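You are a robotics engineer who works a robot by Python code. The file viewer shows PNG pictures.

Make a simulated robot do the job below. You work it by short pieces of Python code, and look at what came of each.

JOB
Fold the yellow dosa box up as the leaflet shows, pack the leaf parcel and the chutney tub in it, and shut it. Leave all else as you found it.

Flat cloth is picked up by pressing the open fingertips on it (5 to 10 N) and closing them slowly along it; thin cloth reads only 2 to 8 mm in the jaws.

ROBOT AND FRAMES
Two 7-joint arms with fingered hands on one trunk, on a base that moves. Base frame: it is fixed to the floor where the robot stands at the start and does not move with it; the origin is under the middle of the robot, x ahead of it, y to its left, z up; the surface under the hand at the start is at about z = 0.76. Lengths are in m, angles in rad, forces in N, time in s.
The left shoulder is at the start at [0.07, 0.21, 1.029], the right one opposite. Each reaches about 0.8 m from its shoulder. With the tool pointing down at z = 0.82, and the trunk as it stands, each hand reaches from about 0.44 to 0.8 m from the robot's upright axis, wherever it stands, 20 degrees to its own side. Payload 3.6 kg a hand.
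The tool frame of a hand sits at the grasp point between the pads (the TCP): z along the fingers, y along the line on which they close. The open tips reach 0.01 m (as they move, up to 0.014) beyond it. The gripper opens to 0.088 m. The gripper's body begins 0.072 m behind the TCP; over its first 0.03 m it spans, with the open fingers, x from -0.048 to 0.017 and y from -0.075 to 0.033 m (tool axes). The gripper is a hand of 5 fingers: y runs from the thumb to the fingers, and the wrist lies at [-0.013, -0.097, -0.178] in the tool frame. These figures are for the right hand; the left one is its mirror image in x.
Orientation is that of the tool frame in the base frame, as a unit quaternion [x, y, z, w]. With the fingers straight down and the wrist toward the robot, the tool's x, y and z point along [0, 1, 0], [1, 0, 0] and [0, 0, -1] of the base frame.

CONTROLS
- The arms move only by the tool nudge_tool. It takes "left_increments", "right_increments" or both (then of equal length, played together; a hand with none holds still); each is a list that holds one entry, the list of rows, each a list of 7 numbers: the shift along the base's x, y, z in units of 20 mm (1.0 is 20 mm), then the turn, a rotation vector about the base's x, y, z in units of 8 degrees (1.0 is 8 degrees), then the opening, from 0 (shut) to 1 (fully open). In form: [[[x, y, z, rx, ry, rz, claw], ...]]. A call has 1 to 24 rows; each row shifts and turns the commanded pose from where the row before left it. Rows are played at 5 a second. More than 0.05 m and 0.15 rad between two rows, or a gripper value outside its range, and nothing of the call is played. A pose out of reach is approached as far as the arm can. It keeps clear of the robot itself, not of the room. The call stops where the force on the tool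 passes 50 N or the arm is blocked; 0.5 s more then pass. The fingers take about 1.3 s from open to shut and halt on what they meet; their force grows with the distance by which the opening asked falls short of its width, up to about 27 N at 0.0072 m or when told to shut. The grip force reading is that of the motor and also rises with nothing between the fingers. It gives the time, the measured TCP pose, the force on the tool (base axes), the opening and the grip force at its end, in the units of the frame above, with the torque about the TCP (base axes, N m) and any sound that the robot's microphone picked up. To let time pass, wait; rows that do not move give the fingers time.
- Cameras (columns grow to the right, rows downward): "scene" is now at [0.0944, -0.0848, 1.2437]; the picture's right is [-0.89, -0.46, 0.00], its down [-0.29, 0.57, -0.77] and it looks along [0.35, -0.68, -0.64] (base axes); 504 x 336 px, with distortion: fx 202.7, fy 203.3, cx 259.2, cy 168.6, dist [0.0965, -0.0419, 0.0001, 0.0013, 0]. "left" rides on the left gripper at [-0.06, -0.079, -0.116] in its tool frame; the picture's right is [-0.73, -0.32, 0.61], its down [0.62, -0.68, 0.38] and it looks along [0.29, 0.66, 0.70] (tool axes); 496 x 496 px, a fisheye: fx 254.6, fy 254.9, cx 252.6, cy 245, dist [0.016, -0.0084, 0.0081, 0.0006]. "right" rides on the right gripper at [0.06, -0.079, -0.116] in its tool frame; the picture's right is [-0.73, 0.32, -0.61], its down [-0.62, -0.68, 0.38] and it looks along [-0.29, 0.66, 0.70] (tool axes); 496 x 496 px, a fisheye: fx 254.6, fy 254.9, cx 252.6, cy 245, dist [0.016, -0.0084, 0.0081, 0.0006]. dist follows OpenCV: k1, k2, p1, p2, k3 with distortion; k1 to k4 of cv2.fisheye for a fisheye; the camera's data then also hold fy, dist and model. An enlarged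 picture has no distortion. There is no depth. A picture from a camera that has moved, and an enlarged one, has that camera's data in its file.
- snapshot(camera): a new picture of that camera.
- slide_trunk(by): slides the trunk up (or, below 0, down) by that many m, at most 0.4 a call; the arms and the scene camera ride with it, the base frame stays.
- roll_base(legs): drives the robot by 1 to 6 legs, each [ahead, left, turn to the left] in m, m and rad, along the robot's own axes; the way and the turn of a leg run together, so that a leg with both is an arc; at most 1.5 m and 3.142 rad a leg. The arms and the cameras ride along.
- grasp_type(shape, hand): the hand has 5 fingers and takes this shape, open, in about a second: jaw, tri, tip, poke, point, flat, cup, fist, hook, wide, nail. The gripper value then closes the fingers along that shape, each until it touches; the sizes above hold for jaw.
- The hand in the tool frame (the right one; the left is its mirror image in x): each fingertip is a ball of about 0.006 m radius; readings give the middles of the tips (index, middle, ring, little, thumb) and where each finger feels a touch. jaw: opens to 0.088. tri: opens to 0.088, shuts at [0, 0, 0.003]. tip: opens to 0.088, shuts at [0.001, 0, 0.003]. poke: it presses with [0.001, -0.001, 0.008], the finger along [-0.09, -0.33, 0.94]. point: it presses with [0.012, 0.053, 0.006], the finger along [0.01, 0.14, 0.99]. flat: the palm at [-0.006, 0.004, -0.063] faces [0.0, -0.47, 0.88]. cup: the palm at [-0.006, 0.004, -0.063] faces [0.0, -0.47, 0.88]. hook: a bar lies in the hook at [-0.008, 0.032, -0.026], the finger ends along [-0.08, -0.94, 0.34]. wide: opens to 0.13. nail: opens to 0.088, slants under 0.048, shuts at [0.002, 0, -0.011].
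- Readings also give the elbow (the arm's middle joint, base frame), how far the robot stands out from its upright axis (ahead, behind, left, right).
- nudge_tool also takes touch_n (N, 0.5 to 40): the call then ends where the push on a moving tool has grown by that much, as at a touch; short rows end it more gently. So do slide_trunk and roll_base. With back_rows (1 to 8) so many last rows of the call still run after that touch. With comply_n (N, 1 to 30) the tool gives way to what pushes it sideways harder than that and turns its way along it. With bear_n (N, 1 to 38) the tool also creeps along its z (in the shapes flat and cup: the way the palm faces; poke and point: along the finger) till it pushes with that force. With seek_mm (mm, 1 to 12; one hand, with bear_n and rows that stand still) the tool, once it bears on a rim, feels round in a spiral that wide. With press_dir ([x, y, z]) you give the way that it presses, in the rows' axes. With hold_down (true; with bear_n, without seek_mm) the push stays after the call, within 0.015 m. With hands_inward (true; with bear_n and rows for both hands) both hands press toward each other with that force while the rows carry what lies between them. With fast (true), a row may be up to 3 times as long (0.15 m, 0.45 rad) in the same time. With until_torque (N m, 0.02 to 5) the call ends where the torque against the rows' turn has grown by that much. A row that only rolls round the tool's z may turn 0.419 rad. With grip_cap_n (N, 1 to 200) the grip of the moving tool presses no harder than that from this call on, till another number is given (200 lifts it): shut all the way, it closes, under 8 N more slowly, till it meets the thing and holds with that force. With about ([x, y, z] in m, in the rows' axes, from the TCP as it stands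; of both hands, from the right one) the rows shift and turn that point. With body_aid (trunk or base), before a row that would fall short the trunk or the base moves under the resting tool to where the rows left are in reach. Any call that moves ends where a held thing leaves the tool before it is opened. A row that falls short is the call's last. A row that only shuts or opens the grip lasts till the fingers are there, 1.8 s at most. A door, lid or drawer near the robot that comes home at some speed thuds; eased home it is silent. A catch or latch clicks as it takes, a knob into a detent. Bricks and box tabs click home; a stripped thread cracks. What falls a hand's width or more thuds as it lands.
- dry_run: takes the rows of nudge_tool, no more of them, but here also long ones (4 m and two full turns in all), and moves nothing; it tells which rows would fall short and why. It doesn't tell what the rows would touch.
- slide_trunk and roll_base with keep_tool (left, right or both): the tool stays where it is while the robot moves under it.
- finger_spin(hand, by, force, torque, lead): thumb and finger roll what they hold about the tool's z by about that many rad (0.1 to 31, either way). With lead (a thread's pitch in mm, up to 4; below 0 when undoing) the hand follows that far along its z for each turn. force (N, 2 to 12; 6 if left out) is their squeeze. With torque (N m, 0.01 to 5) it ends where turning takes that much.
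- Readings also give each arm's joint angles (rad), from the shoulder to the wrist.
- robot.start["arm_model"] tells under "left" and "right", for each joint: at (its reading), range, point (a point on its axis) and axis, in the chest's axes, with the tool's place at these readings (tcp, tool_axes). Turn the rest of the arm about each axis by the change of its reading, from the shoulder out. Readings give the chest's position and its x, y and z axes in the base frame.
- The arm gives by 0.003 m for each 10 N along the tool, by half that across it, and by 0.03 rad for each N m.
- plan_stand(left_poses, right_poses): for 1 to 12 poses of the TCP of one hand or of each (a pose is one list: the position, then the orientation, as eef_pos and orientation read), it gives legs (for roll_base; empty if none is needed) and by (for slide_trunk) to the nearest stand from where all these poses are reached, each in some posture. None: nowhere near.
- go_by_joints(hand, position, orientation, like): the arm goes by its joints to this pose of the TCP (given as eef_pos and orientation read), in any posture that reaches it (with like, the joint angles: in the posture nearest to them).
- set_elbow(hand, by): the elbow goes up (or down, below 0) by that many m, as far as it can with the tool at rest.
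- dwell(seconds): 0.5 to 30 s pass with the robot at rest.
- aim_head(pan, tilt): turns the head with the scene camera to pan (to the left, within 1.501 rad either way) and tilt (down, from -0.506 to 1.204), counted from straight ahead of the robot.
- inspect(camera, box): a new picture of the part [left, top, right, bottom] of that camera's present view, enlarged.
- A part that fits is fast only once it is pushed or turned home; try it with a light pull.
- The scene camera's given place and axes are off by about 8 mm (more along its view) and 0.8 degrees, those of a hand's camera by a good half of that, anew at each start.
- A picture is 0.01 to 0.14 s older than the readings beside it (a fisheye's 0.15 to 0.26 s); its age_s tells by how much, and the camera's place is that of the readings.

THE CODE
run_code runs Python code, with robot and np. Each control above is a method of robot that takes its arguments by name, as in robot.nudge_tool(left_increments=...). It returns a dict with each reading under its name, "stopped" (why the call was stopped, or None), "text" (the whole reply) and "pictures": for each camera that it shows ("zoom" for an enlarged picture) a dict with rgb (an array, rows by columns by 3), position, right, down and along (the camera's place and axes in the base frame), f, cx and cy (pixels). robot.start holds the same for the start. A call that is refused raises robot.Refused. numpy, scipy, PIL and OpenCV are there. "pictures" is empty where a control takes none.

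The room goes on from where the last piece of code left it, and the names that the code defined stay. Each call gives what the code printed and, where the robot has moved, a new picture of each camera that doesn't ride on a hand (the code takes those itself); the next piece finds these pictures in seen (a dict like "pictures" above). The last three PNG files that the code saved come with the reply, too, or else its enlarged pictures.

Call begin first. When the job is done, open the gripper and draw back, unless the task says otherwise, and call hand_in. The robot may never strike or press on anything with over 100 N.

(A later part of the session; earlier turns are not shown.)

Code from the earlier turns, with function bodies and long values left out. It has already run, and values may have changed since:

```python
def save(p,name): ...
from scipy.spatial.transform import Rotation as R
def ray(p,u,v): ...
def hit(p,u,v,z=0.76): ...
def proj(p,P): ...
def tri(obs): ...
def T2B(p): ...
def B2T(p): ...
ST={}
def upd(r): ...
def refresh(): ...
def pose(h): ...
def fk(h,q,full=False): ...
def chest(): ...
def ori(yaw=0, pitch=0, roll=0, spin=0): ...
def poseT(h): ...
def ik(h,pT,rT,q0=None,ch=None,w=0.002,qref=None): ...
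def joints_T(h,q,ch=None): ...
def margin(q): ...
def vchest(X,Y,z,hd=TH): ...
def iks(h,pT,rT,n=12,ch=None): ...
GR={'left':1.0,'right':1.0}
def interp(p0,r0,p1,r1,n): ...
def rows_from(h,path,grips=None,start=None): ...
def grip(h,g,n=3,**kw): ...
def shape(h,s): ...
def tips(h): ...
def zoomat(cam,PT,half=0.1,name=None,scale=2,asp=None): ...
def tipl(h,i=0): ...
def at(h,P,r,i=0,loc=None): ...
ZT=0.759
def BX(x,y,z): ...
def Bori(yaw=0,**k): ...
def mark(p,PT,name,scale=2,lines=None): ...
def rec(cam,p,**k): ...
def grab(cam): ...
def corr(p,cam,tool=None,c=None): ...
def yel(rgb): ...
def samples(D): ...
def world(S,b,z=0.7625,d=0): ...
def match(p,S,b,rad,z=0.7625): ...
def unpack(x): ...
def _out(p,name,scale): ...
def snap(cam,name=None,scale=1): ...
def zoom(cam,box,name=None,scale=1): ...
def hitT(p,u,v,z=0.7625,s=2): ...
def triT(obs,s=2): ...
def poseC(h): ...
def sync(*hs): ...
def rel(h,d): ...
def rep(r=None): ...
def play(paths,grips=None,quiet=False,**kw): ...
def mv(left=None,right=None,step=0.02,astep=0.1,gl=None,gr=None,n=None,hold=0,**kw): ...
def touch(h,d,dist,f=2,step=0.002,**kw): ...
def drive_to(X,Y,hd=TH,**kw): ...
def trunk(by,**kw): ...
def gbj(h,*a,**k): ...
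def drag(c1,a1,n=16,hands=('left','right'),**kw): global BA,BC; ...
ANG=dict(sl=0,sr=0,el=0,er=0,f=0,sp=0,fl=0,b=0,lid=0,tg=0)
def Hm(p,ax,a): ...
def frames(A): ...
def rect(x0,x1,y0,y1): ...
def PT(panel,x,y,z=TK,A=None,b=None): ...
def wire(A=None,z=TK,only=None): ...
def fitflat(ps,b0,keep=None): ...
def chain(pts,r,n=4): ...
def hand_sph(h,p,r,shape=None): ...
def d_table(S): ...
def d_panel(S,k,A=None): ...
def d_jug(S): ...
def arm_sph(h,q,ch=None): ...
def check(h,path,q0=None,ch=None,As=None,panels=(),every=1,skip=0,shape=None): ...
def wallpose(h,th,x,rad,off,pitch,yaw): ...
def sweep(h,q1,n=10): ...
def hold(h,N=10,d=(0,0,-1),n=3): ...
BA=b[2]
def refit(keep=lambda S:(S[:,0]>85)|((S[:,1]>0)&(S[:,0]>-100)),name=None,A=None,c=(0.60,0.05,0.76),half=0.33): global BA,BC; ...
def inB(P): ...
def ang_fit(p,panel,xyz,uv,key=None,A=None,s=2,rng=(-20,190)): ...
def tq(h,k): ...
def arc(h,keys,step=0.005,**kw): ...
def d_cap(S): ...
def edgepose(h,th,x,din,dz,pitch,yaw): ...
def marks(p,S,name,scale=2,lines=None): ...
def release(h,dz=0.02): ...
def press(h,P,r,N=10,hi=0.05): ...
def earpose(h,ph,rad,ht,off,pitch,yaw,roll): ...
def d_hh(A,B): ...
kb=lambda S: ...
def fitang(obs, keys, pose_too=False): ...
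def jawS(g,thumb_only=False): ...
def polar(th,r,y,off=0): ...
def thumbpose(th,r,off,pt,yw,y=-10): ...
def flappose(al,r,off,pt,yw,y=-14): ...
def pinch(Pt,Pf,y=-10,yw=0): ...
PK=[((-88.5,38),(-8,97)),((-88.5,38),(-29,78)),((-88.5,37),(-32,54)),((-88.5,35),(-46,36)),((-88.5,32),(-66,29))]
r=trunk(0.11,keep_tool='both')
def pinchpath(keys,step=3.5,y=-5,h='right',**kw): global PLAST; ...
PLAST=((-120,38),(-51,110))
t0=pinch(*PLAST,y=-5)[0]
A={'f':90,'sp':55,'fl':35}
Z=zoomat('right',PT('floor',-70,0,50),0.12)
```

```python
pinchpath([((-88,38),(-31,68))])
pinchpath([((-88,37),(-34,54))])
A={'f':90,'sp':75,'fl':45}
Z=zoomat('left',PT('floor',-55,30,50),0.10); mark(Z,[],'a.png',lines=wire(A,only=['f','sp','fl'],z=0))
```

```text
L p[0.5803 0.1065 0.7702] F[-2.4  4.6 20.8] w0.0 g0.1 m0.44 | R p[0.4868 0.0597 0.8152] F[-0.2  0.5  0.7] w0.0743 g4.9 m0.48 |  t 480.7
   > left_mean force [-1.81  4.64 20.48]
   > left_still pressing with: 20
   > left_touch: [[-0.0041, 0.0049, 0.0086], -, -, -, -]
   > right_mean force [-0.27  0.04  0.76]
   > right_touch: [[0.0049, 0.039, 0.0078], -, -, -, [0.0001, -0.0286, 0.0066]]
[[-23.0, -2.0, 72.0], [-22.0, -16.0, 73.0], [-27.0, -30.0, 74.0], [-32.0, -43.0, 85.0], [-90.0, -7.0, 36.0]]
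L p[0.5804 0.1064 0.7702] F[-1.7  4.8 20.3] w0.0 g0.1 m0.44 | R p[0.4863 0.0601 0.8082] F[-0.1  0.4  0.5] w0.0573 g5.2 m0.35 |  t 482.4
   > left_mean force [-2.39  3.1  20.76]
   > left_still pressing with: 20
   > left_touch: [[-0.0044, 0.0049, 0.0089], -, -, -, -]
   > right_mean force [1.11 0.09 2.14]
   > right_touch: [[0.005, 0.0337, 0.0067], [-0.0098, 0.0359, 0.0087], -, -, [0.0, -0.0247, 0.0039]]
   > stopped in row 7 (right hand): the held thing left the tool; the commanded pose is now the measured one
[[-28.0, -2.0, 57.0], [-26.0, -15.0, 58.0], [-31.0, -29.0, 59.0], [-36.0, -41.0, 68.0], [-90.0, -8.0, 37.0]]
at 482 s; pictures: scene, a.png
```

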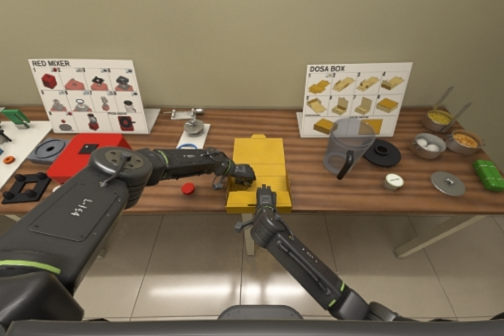

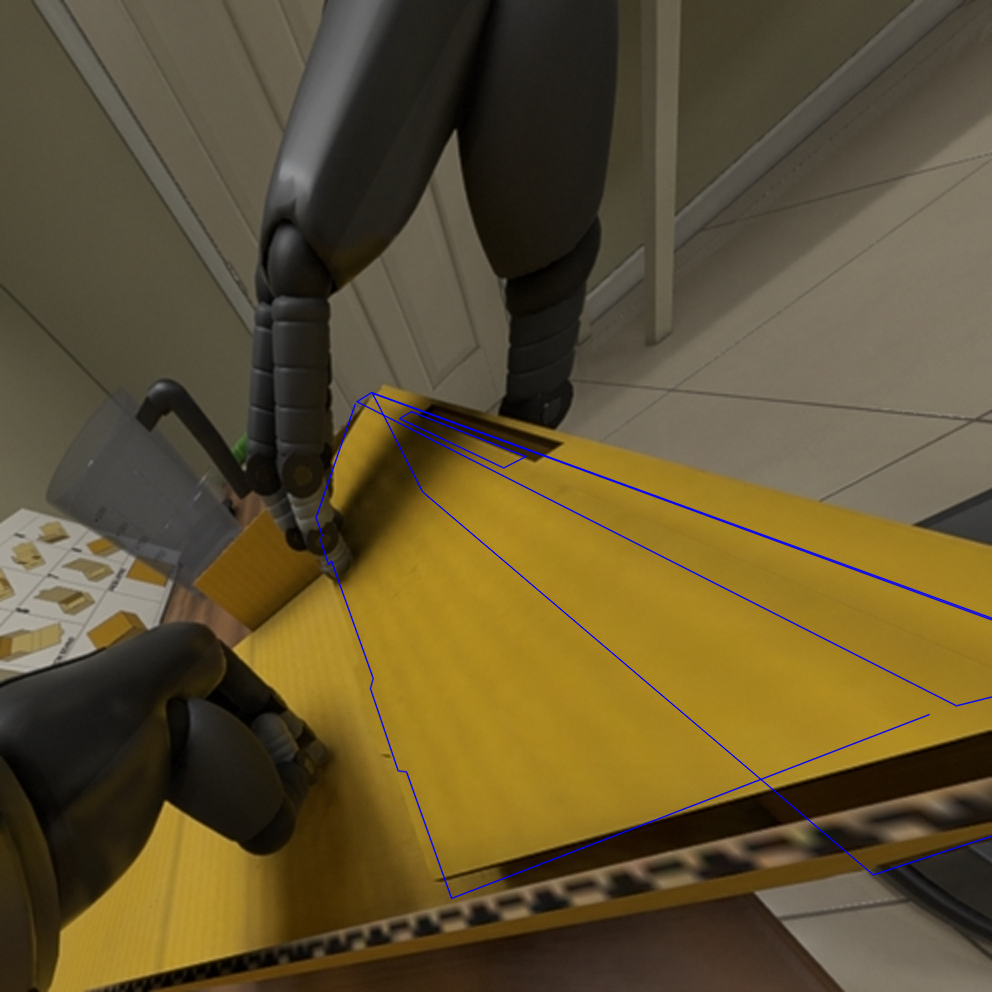

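```python
sync('right')
pinchpath([((-85,36),(-36,48))])
pinchpath([((-85,34),(-44,38))])
A={'f':90,'sp':88,'fl':55}
Z=zoomat('left',PT('floor',-60,40,35),0.08); mark(Z,[],'a.png',lines=wire(A,only=['f','sp','fl'],z=0))
Z=zoomat('scene',PT('floor',-70,0,50),0.17); mark(Z,[],'b.png')
```

```text
L p[0.5803 0.1064 0.7702] F[-0.2  4.5 20.5] w0.0 g0.2 m0.44 | R p[0.4861 0.0612 0.8042] F[-2.9 -1.8  2.7] w0.0451 g5.0 m0.30 |  t 484.2
   > left_mean force [-1.24  5.23 20.07]
   > left_still pressing with: 20
   > left_touch: [[-0.0045, 0.0054, 0.0093], -, -, -, -]
   > right_mean force [-1.86 -2.43  2.88]
   > right_touch: [[0.0045, 0.0282, 0.007], [-0.011, 0.0304, 0.009], [-0.0229, 0.0236, 0.0052], -, [-0.0009, -0.0219, 0.0039]]
[[-31.0, -1.0, 49.0], [-31.0, -14.0, 49.0], [-36.0, -29.0, 52.0], [-38.0, -42.0, 61.0], [-88.0, -7.0, 37.0]]
L p[0.5805 0.1064 0.7702] F[-1.5  5.1 21.7] w0.0 g0.1 m0.44 | R p[0.4838 0.062  0.7995] F[ 0.5 -0.9  4.8] w0.0386 g5.4 m0.19 |  t 486.0
   > left_mean force [-1.61  4.93 20.79]
   > left_still pressing with: 20
   > left_touch: [[-0.0044, 0.0043, 0.0091], -, -, -, -]
   > right_mean force [ 0.16 -1.06  4.23]
   > right_touch: [[0.0048, 0.0249, 0.006], [-0.0126, 0.0271, 0.0092], [-0.0231, 0.022, 0.0033], -, [-0.0003, -0.0183, 0.0026]]
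[[-37.0, 1.0, 40.0], [-35.0, -15.0, 40.0], [-39.0, -28.0, 43.0], [-42.0, -40.0, 53.0], [-88.0, -5.0, 35.0]]
at 486 s; pictures: scene, a.png, b.png
```

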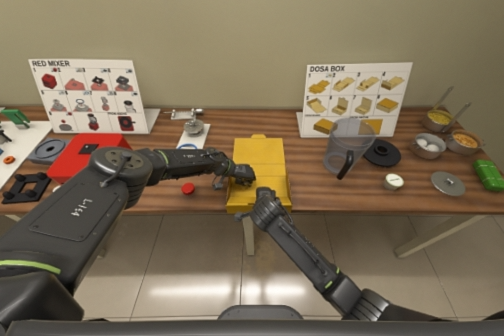

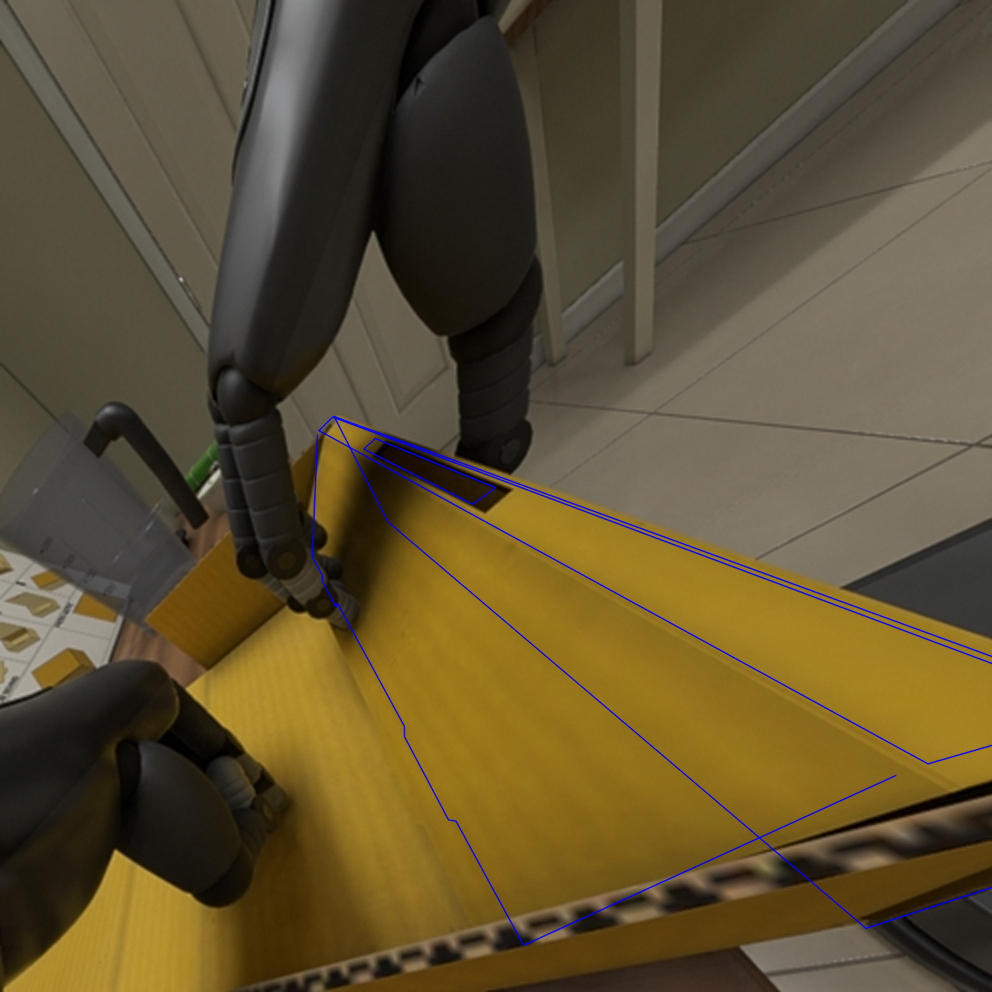

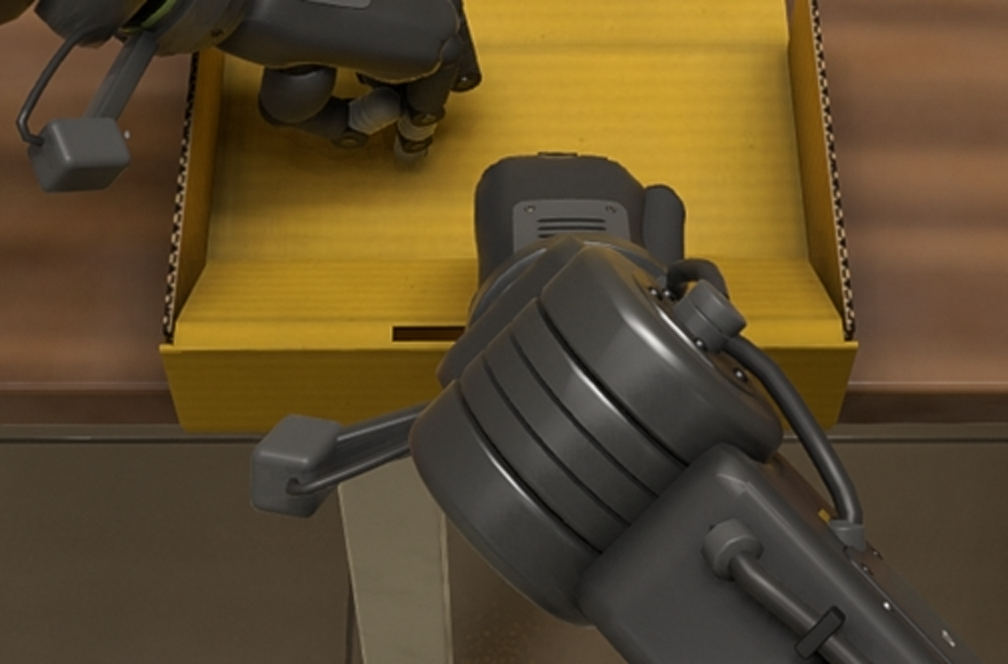

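```python
pinchpath([((-85,32),(-53,33))])
pinchpath([((-85,31),(-62,31))])
A={'f':90,'sp':90,'fl':80}
Z=zoomat('left',PT('floor',-70,45,20),0.06); mark(Z,[],'a.png',lines=wire(A,only=['f','sp','fl','floor'],z=0))
Z=zoomat('scene',PT('floor',-70,0,50),0.17); mark(Z,[],'b.png')
```

```text
L p[0.5805 0.1064 0.7702] F[-2.7  4.3 21.8] w0.0 g0.1 m0.44 | R p[0.4801 0.0608 0.796 ] F[3.1 0.7 2.4] w0.0354 g4.8 m0.14 |  t 487.3
   > left_mean force [-2.43  4.36 21.61]
   > left_still pressing with: 20
   > left_touch: [[-0.0041, 0.005, 0.0094], -, -, -, -]
   > right_mean force [3.08 0.29 2.7 ]
   > right_touch: [[0.0046, 0.0233, 0.0067], [-0.0086, 0.0223, 0.0066], [-0.0232, 0.0202, 0.0018], -, [0.0008, -0.0134, 0.002]]
[[-42.0, -1.0, 35.0], [-42.0, -16.0, 35.0], [-45.0, -29.0, 38.0], [-47.0, -42.0, 48.0], [-87.0, -7.0, 34.0]]
L p[0.5804 0.1063 0.7702] F[-2.2  4.2 21.3] w0.0 g0.0 m0.44 | R p[0.4767 0.0609 0.7926] F[ 3.8  0.1 -0.2] w0.0316 g4.8 m0.12 |  t 489.1
   > left_mean force [-2.92  4.6  21.38]
   > left_still pressing with: 20
   > left_touch: [[-0.0042, 0.0051, 0.0092], -, -, -, -]
   > right_mean force [3.79 0.11 0.89]
   > right_touch: [[0.0047, 0.0198, 0.0051], [-0.0094, 0.0201, 0.0056], [-0.024, 0.0184, 0.0022], -, [0.0, -0.0109, 0.0021]]
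[[-48.0, -1.0, 31.0], [-48.0, -15.0, 31.0], [-51.0, -29.0, 34.0], [-52.0, -42.0, 43.0], [-89.0, -6.0, 31.0]]
at 489 s; pictures: scene, a.png, b.png
```

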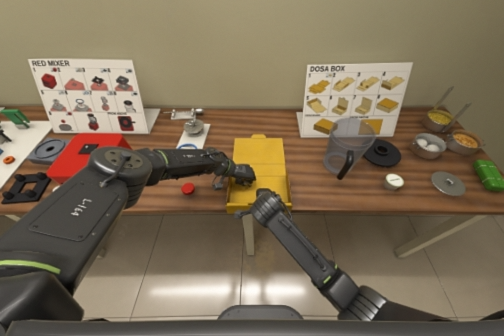

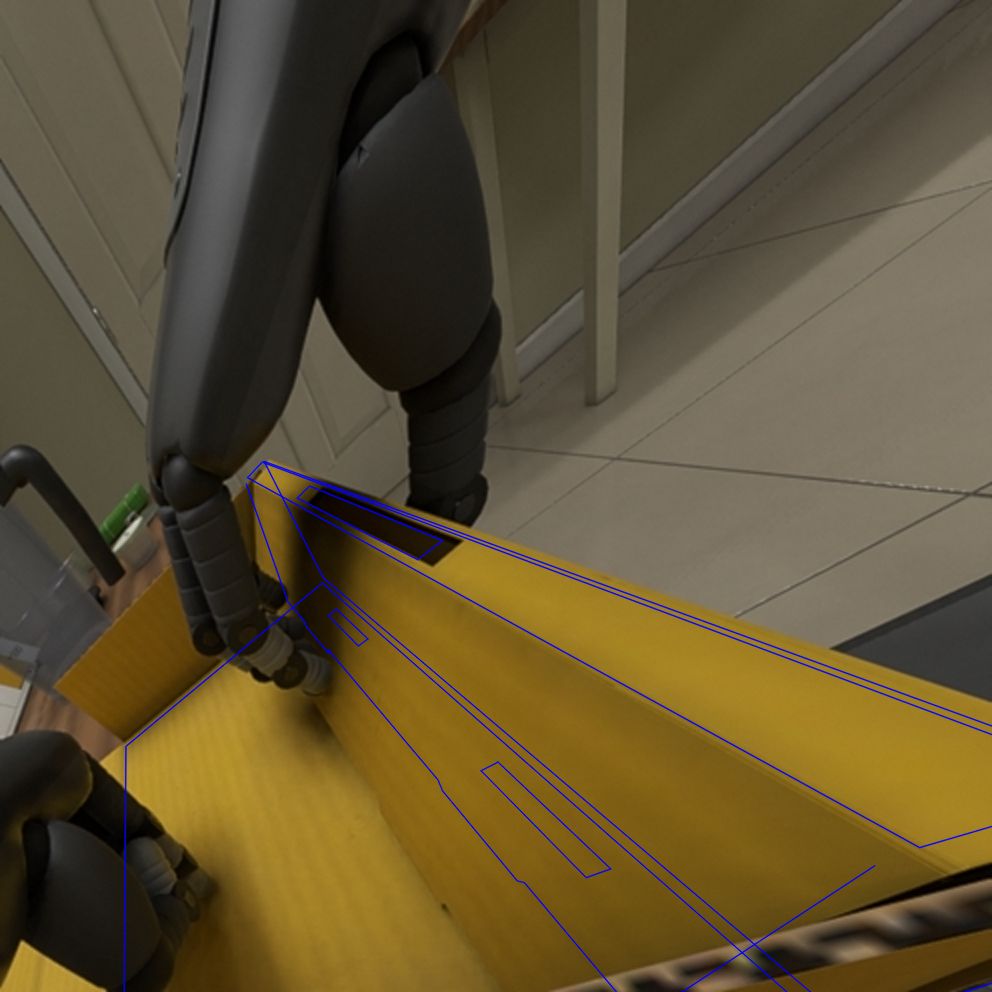

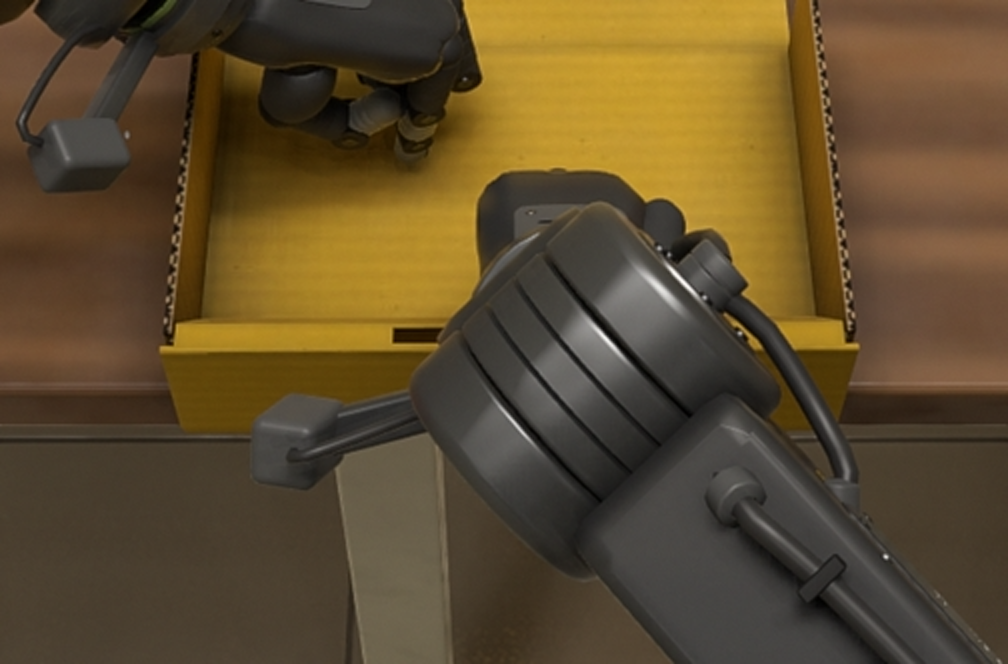

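```python
print(GR['right'])
r=pinchpath([((-85,30),(-70,30))],hold=5)
r=grip('right',0,n=4); rep(r); print(np.round([inB(t) for t in tips('right')]).tolist())
Z=zoomat('left',PT('floor',-70,45,20),0.06); mark(Z,[],'a.png')
```

```text
0.12
L p[0.5804 0.1064 0.7702] F[-3.9  3.8 19. ] w0.0 g0.1 m0.44 | R p[0.4722 0.0611 0.7915] F[ 3.6 -1.2  0.5] w0.0232 g16.1 m0.12 |  t 491.4
   > left_mean force [-3.77  3.59 20.2 ]
   > left_still pressing with: 20
   > left_touch: [[-0.0038, 0.0042, 0.0093], -, -, -, -]
   > right_mean force [ 4.51 -0.36  0.35]
   > right_touch: [[0.0049, 0.0171, 0.0039], [-0.0088, 0.0173, 0.0052], [-0.023, 0.0161, 0.0026], [-0.0358, 0.0113, -0.0087], [0.0002, -0.0062, 0.0002]]
[[-56.0, -1.0, 29.0], [-56.0, -15.0, 30.0], [-56.0, -30.0, 33.0], [-60.0, -42.0, 42.0], [-88.0, -5.0, 32.0]]
L p[0.5805 0.1064 0.7702] F[-3.5  3.5 20.4] w0.0 g0.0 m0.44 | R p[0.4723 0.061  0.7916] F[ 3.2 -1.1  1. ] w0.0195 g26.6 m0.12 |  t 492.8
   > left_mean force [-3.05  3.75 20.28]
   > left_still pressing with: 20
   > left_touch: [[-0.0044, 0.005, 0.0096], -, -, -, -]
   > right_mean force [ 3.47 -0.61  1.08]
   > right_touch: [[0.0063, 0.0161, 0.0042], [-0.0086, 0.016, 0.0051], [-0.0232, 0.0151, 0.0024], [-0.0355, 0.0106, -0.0086], [0.0, -0.0064, 0.0011]]
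[[-58.0, 1.0, 30.0], [-57.0, -15.0, 30.0], [-57.0, -29.0, 33.0], [-62.0, -43.0, 43.0], [-86.0, -6.0, 31.0]]
at 493 s; pictures: scene, a.png
```

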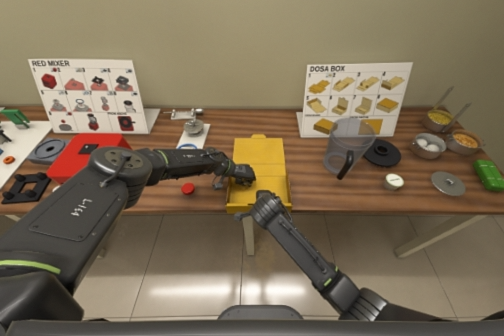

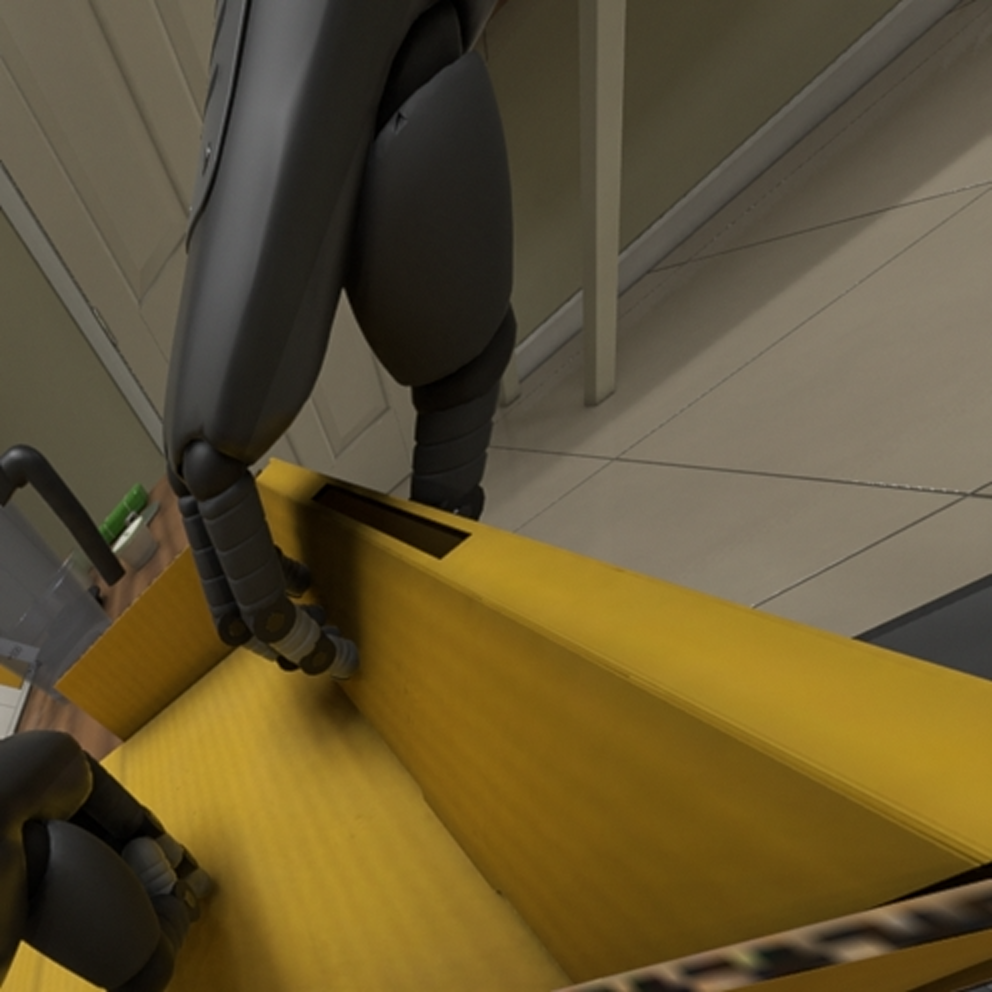

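```python
ZA=zoomat('left',PT('floor',-60,60,5),0.035); mark(ZA,[],'a.png',lines=wire({'f':90,'sp':90,'fl':90},only=['floor']))
ZB=zoomat('scene',PT('floor',-72,95,55),0.045); mark(ZB,[],'b.png',lines=wire({'f':90,'sp':90,'fl':90},only=['f','sp'],z=0))
ZC=zoomat('right',PT('floor',-78,70,55),0.06); mark(ZC,[],'c.png',lines=wire({'f':90,'sp':90,'fl':90},only=['f','sp'],z=0))
```

```text
at 493 s; pictures: a.png, b.png, c.png
```

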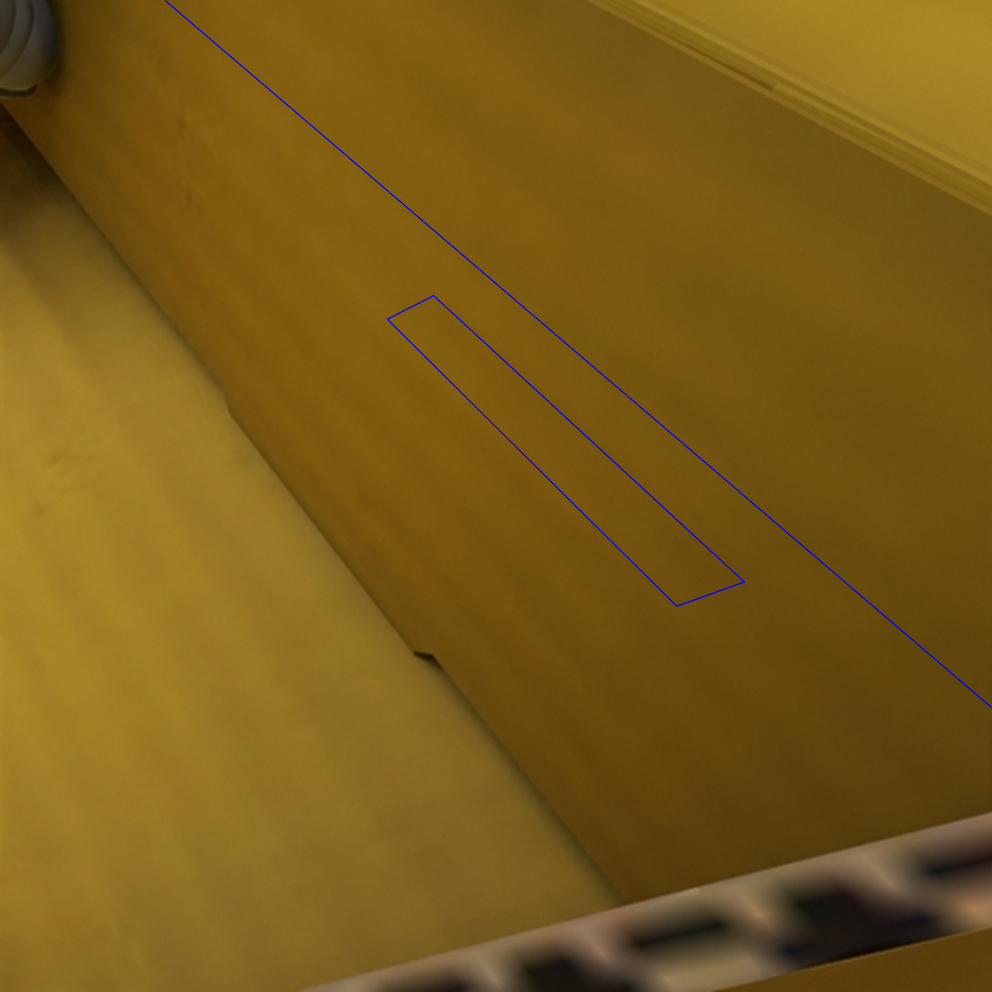

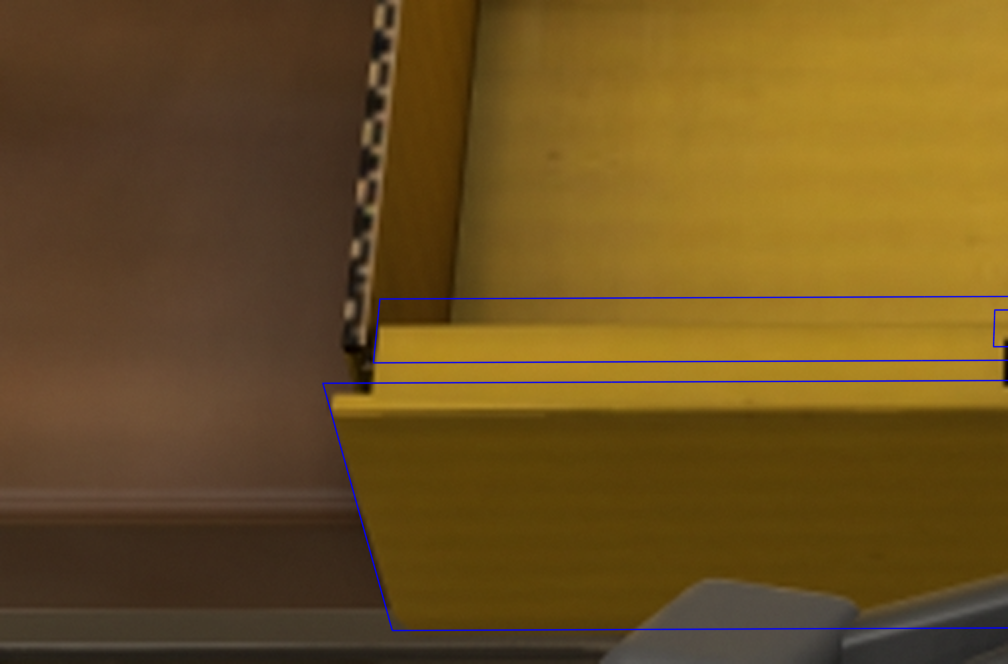

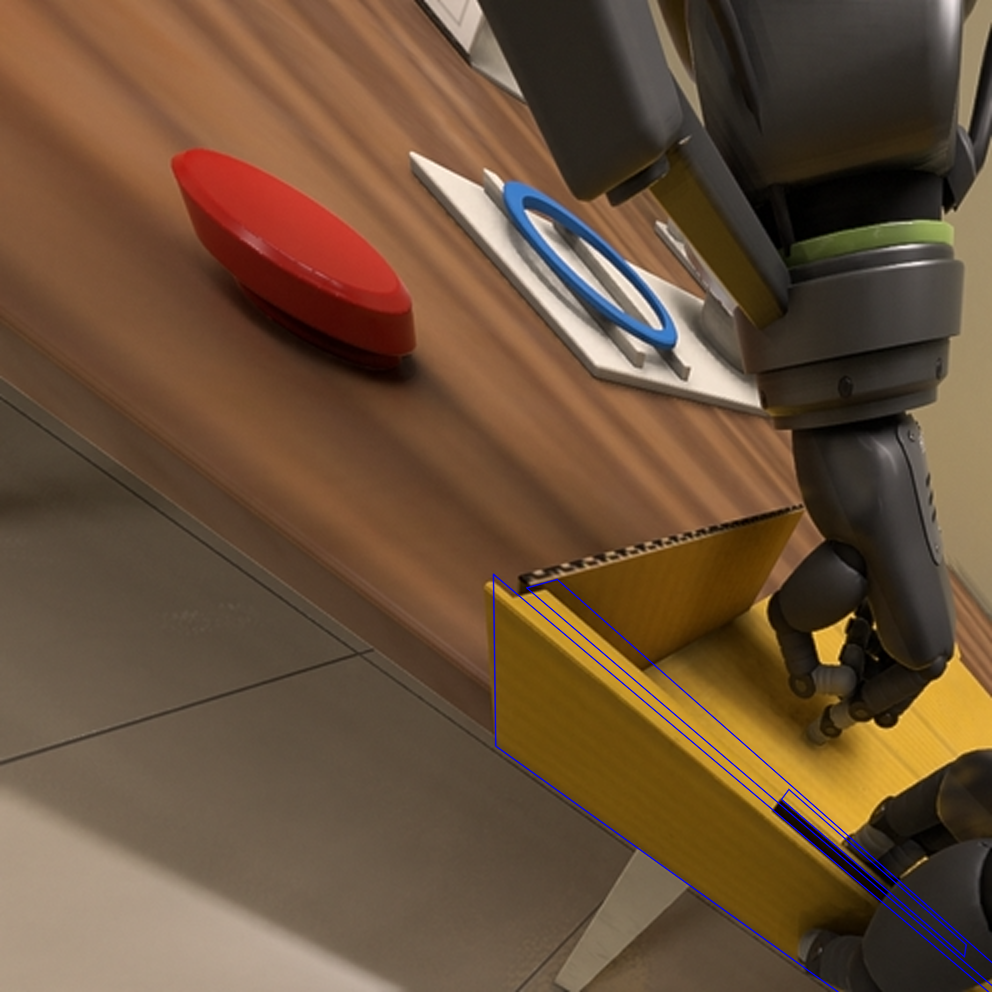

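```python
for uv in[(230,412),(415,654),(438,657),(625,902),(20,125)]: print(uv,inB(hitT(ZA,*uv,z=ZT+0.0033)))
print('tab',inB(triT([(ZA,415,654)]*1+[(ZA,415,654)])[0]) if False else '')
print('wall top corner',inB(triT([(ZB,333,397),(ZC,492,582)])[0]),triT([(ZB,333,397),(ZC,492,582)])[1])
print('spine rear corner',inB(triT([(ZB,380,326),(ZC,545,583)])[0]))
print('side wall top front',inB(triT([(ZB,343,348),(ZC,519,577)])[0]))
ZD=zoomat('left',PT('floor',-76,38,62),0.02); mark(ZD,[],'a.png')
ZE=zoomat('right',PT('floor',-76,38,62),0.015); mark(ZE,[],'b.png')
ZF=zoomat('right',PT('floor',-76,108,62),0.012); mark(ZF,[],'c.png')
```

```text
(230, 412) [-54.174   44.6814   3.3   ]
(415, 654) [-54.1656  76.39     3.3   ]
(438, 657) [-55.4949  77.3355   3.3   ]
(625, 902) [-55.2613  98.745    3.3   ]
(20, 125) [-55.2283 -18.3574   3.3   ]
tab 
wall top corner [-83.6783 111.7128  64.6346] [0. 0.]
spine rear corner [-76.1183 106.8655  67.0057]
side wall top front [-77.7687 111.168   64.8477]
at 493 s; pictures: a.png, b.png, c.png
```

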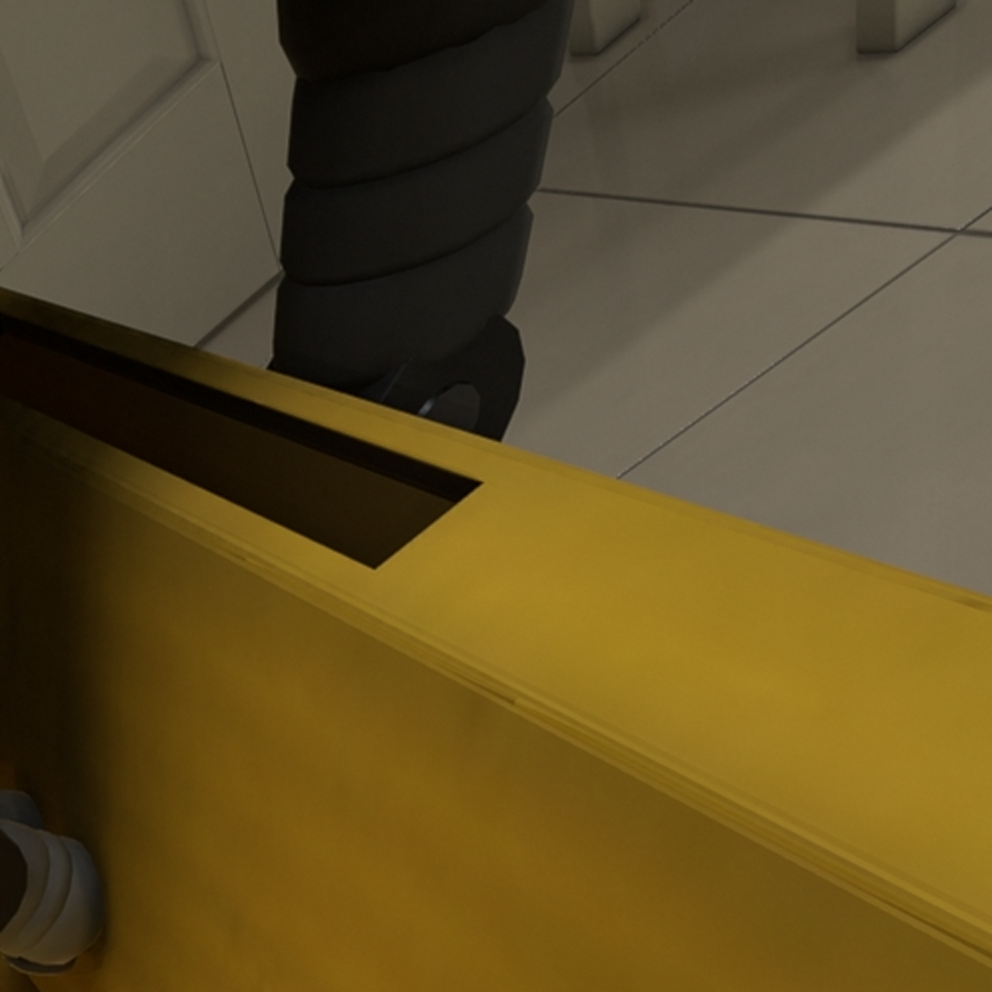

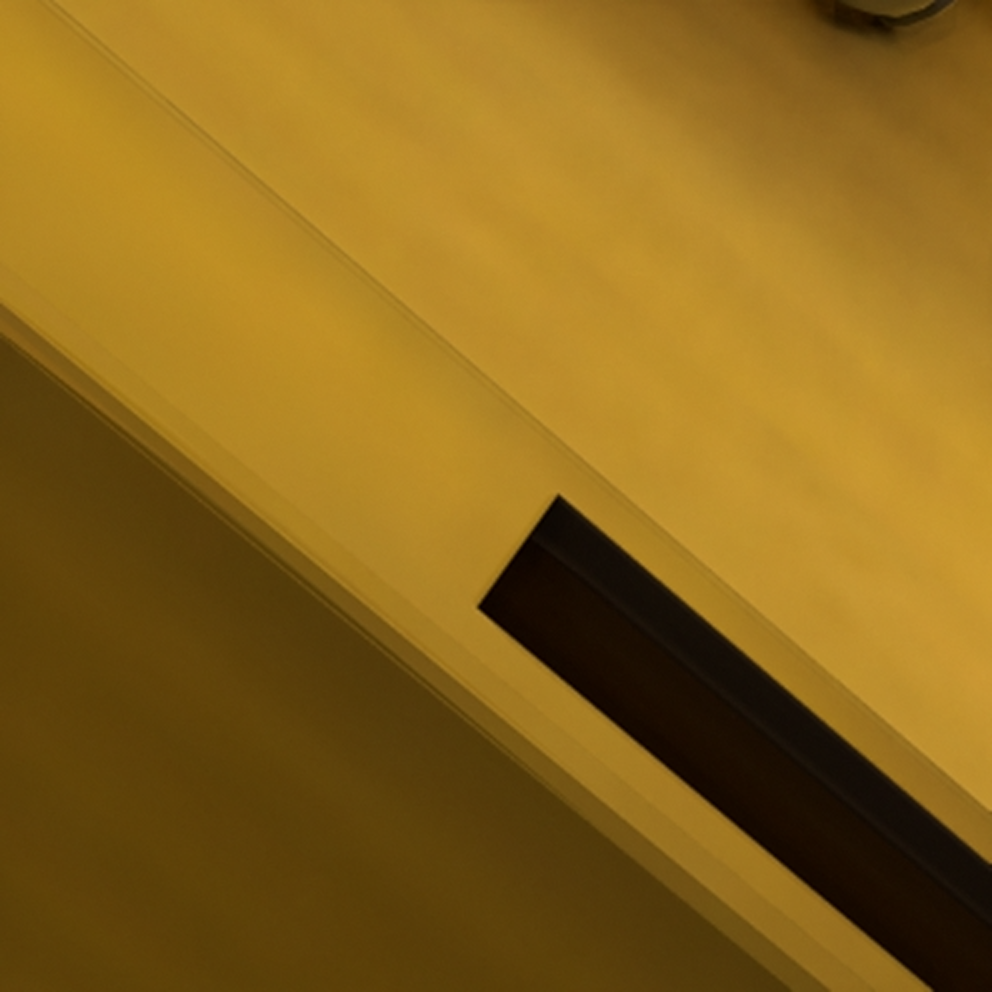

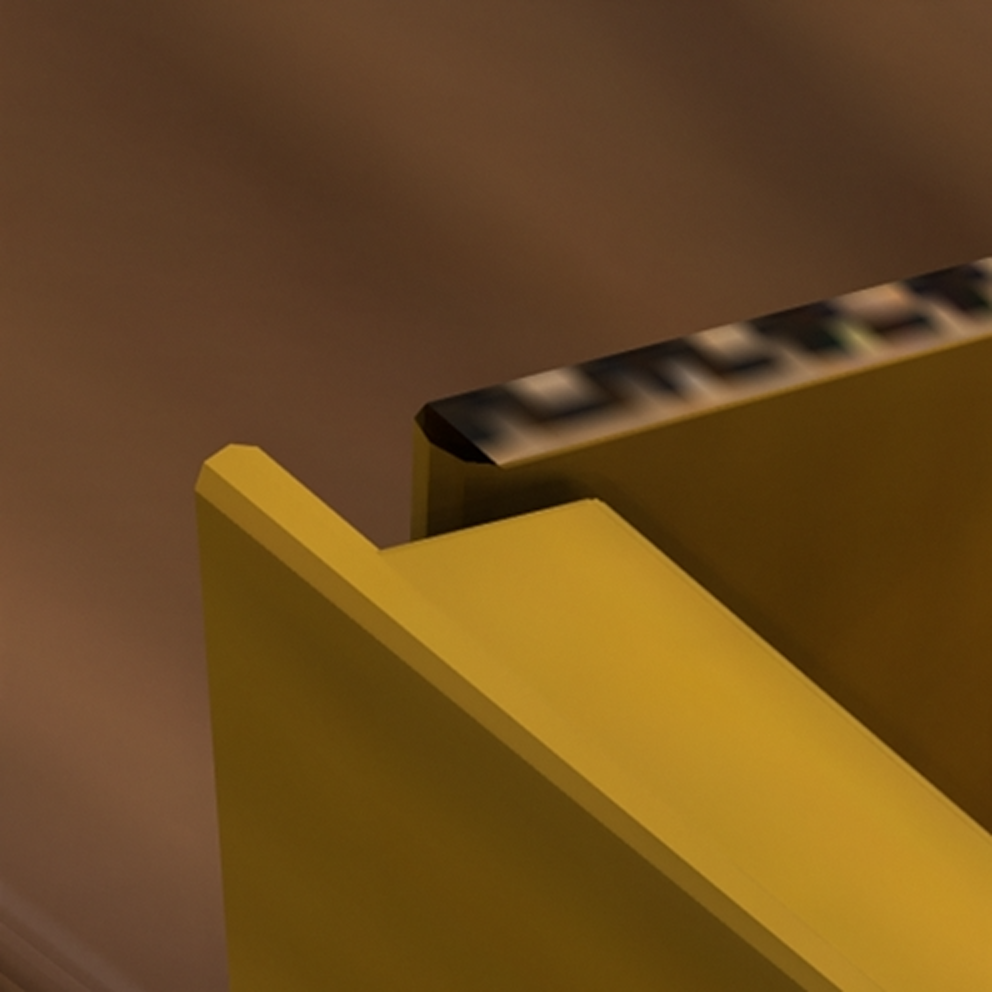

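```python
for a,b in[((483,482),(480,606)),((375,568),(558,496))]:
    X,e=triT([(ZD,*a),(ZE,*b)]); print(inB(X),e)
for uv in[(380,550),(595,500),(200,490),(232,445)]:
    o,d=ray(ZF,(uv[0]+.5)/2-.5,(uv[1]+.5)/2-.5); o=inB(B2T(o)); d=R.from_euler('z',-BA).apply(B2T(d))
    print(uv,o+d*(107-o[1])/d[1],o+d*(112.5-o[1])/d[1])
print(ST['right_torque'],B2T(ST['right_force']))
```

```text
[-82.3803  37.6969  64.5691] [0.0002 0.0002]
[-76.6046  37.6828  64.2493] [0.0001 0.0001]
(380, 550) [-83.9274 107.      65.316 ] [-77.7387 112.5     57.9797]
(595, 500) [-75.5484 107.      64.7916] [-68.5877 112.5     57.4069]
(200, 490) [-90.0307 107.      69.3734] [-84.4042 112.5     62.4109]
(232, 445) [-88.9875 107.      70.6506] [-83.2648 112.5     63.8057]
[-0.08, -0.04, 0.09] [ 3.2276 -1.069   1.    ]
at 493 s; pictures: none, as the robot has not moved
```

```python
def status(h='right'): print(np.round([inB(t) for t in tips(h)],1).tolist(),ST[h+'_grip_width'])
sync('right'); 
mv(right=rel('right',[0.002,0,0]),n=2,hold=3); status()
p,r0=poseC('right')
mv(right=(p+[0,0,0.0015],R.from_euler('y',-6,degrees=True)*r0),n=4,hold=3); status()
ZA=zoomat('left',PT('floor',-60,60,5),0.035); mark(ZA,[],'a.png',lines=wire({'f':90,'sp':90,'fl':90},only=['floor']))
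```

```text
L p[0.5803 0.1066 0.7702] F[-2.3  3.9 18.7] w0.0 g0.1 m0.44 | R p[0.4728 0.0612 0.7918] F[-2.1  0.3 -1.3] w0.0165 g27.6 m0.12 |  t 494.4
   > left_mean force [-2.53  3.9  19.36]
   > left_still pressing with: 20
   > left_touch: [[-0.004, 0.0038, 0.0088], -, -, -, -]
   > right_mean force [-1.35  0.56  0.35]
   > right_touch: [[0.0042, 0.0141, 0.0044], [-0.0084, 0.0136, 0.0041], [-0.0228, 0.0127, 0.001], [-0.0361, 0.0103, -0.0104], [0.0001, -0.0072, 0.0011]]
[[-58.1, -1.0, 30.3], [-58.4, -14.8, 30.3], [-58.8, -28.6, 32.8], [-62.1, -41.9, 43.9], [-87.2, -5.6, 31.6]] 0.0165
L p[0.581  0.1066 0.7702] F[-0.1  4.6 19.8] w0.0 g0.1 m0.44 | R p[0.472  0.0602 0.7908] F[-4.7 -2.4 -0.4] w0.0163 g26.7 m0.20 |  t 495.9
   > left_mean force [-0.77  4.28 19.12]
   > left_still pressing with: 20
   > left_touch: [[-0.0039, 0.0051, 0.0089], -, -, -, -]
   > right_mean force [-5.38 -1.45  0.04]
   > right_touch: [[0.0052, 0.0119, 0.0031], [-0.0088, 0.0123, 0.003], [-0.0229, 0.0121, -0.0004], [-0.0351, 0.0112, -0.0094], [0.0001, -0.005, 0.001]]
[[-61.9, -1.3, 31.0], [-59.6, -16.1, 30.1], [-61.2, -30.1, 33.1], [-64.2, -43.1, 43.9], [-85.3, -7.2, 30.0]] 0.0163
at 496 s; pictures: scene, a.png
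```

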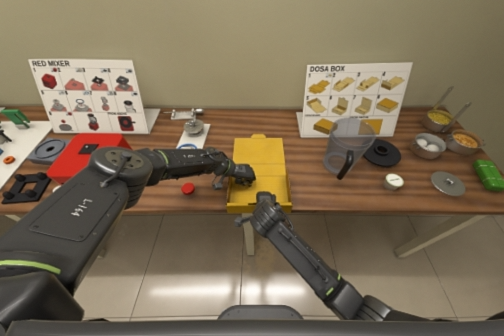

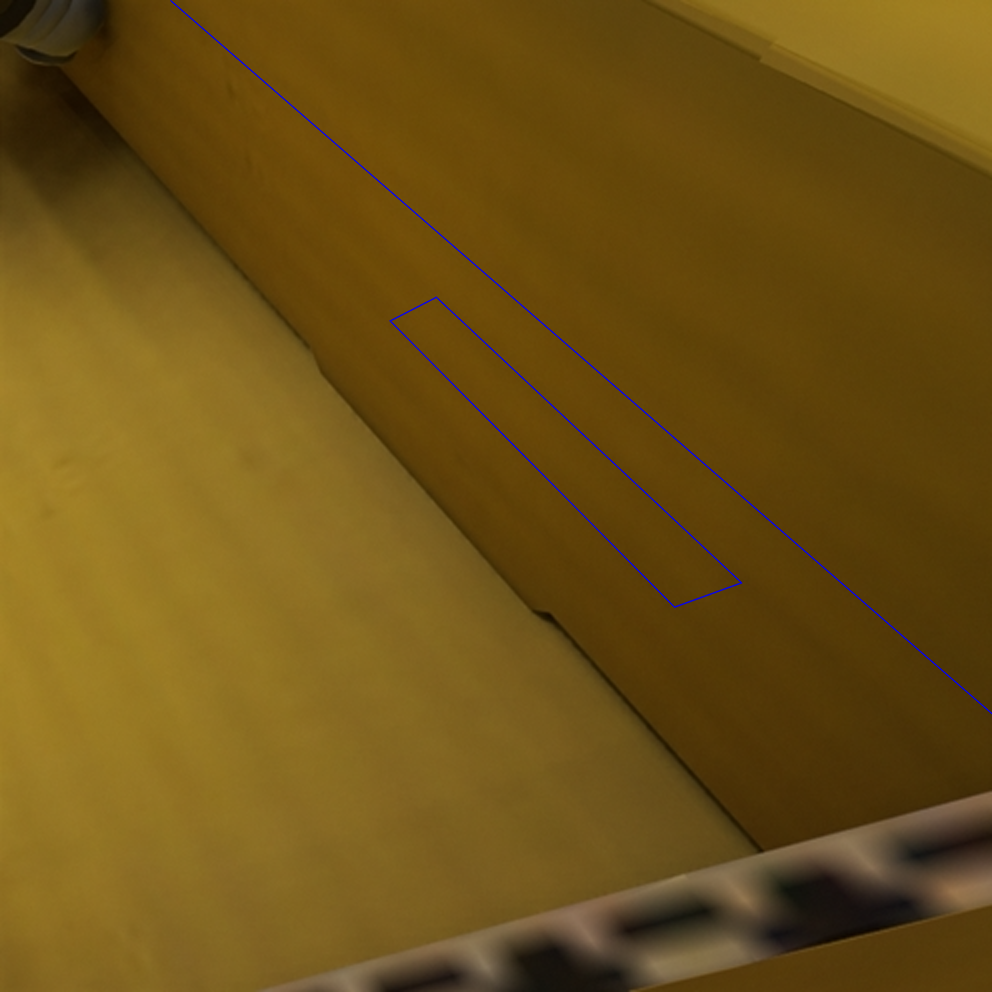

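```python
print(inB(hitT(ZA,535,612,z=ZT+0.0033)))
p,r0=poseC('right')
mv(right=(p+[-0.002,0,0.001],R.from_euler('y',-7,degrees=True)*r0),n=5,hold=4); status()
ZA=zoomat('left',PT('floor',-65,60,5),0.035); mark(ZA,[],'a.png',lines=wire({'f':90,'sp':90,'fl':90},only=['floor']))
```

```text
[-63.7254  76.5499   3.3   ]
L p[0.5818 0.1079 0.772 ] F[ 0.4  5.1 20.4] w0.0 g0.2 m0.44 | R p[0.4704 0.0605 0.7909] F[-2.4 -3.3 -2.1] w0.0123 g27.7 m0.30 |  t 499.9
   > left_mean force [-0.1   4.86 20.31]
   > left_still pressing with: 20
   > left_touch: [[-0.0036, 0.006, 0.0091], -, -, -, -]
   > right_mean force [-2.28 -2.86 -1.15]
   > right_touch: [[0.0055, 0.0085, 0.0024], [-0.0095, 0.009, 0.0021], [-0.0228, 0.0107, -0.0016], [-0.0362, 0.0118, -0.0111], [0.0001, -0.0016, 0.0019]]
[[-65.5, 0.3, 31.0], [-64.5, -14.9, 31.9], [-64.0, -29.0, 35.1], [-66.1, -42.7, 46.3], [-83.1, -6.1, 30.4]] 0.0123
at 500 s; pictures: scene, a.png
```

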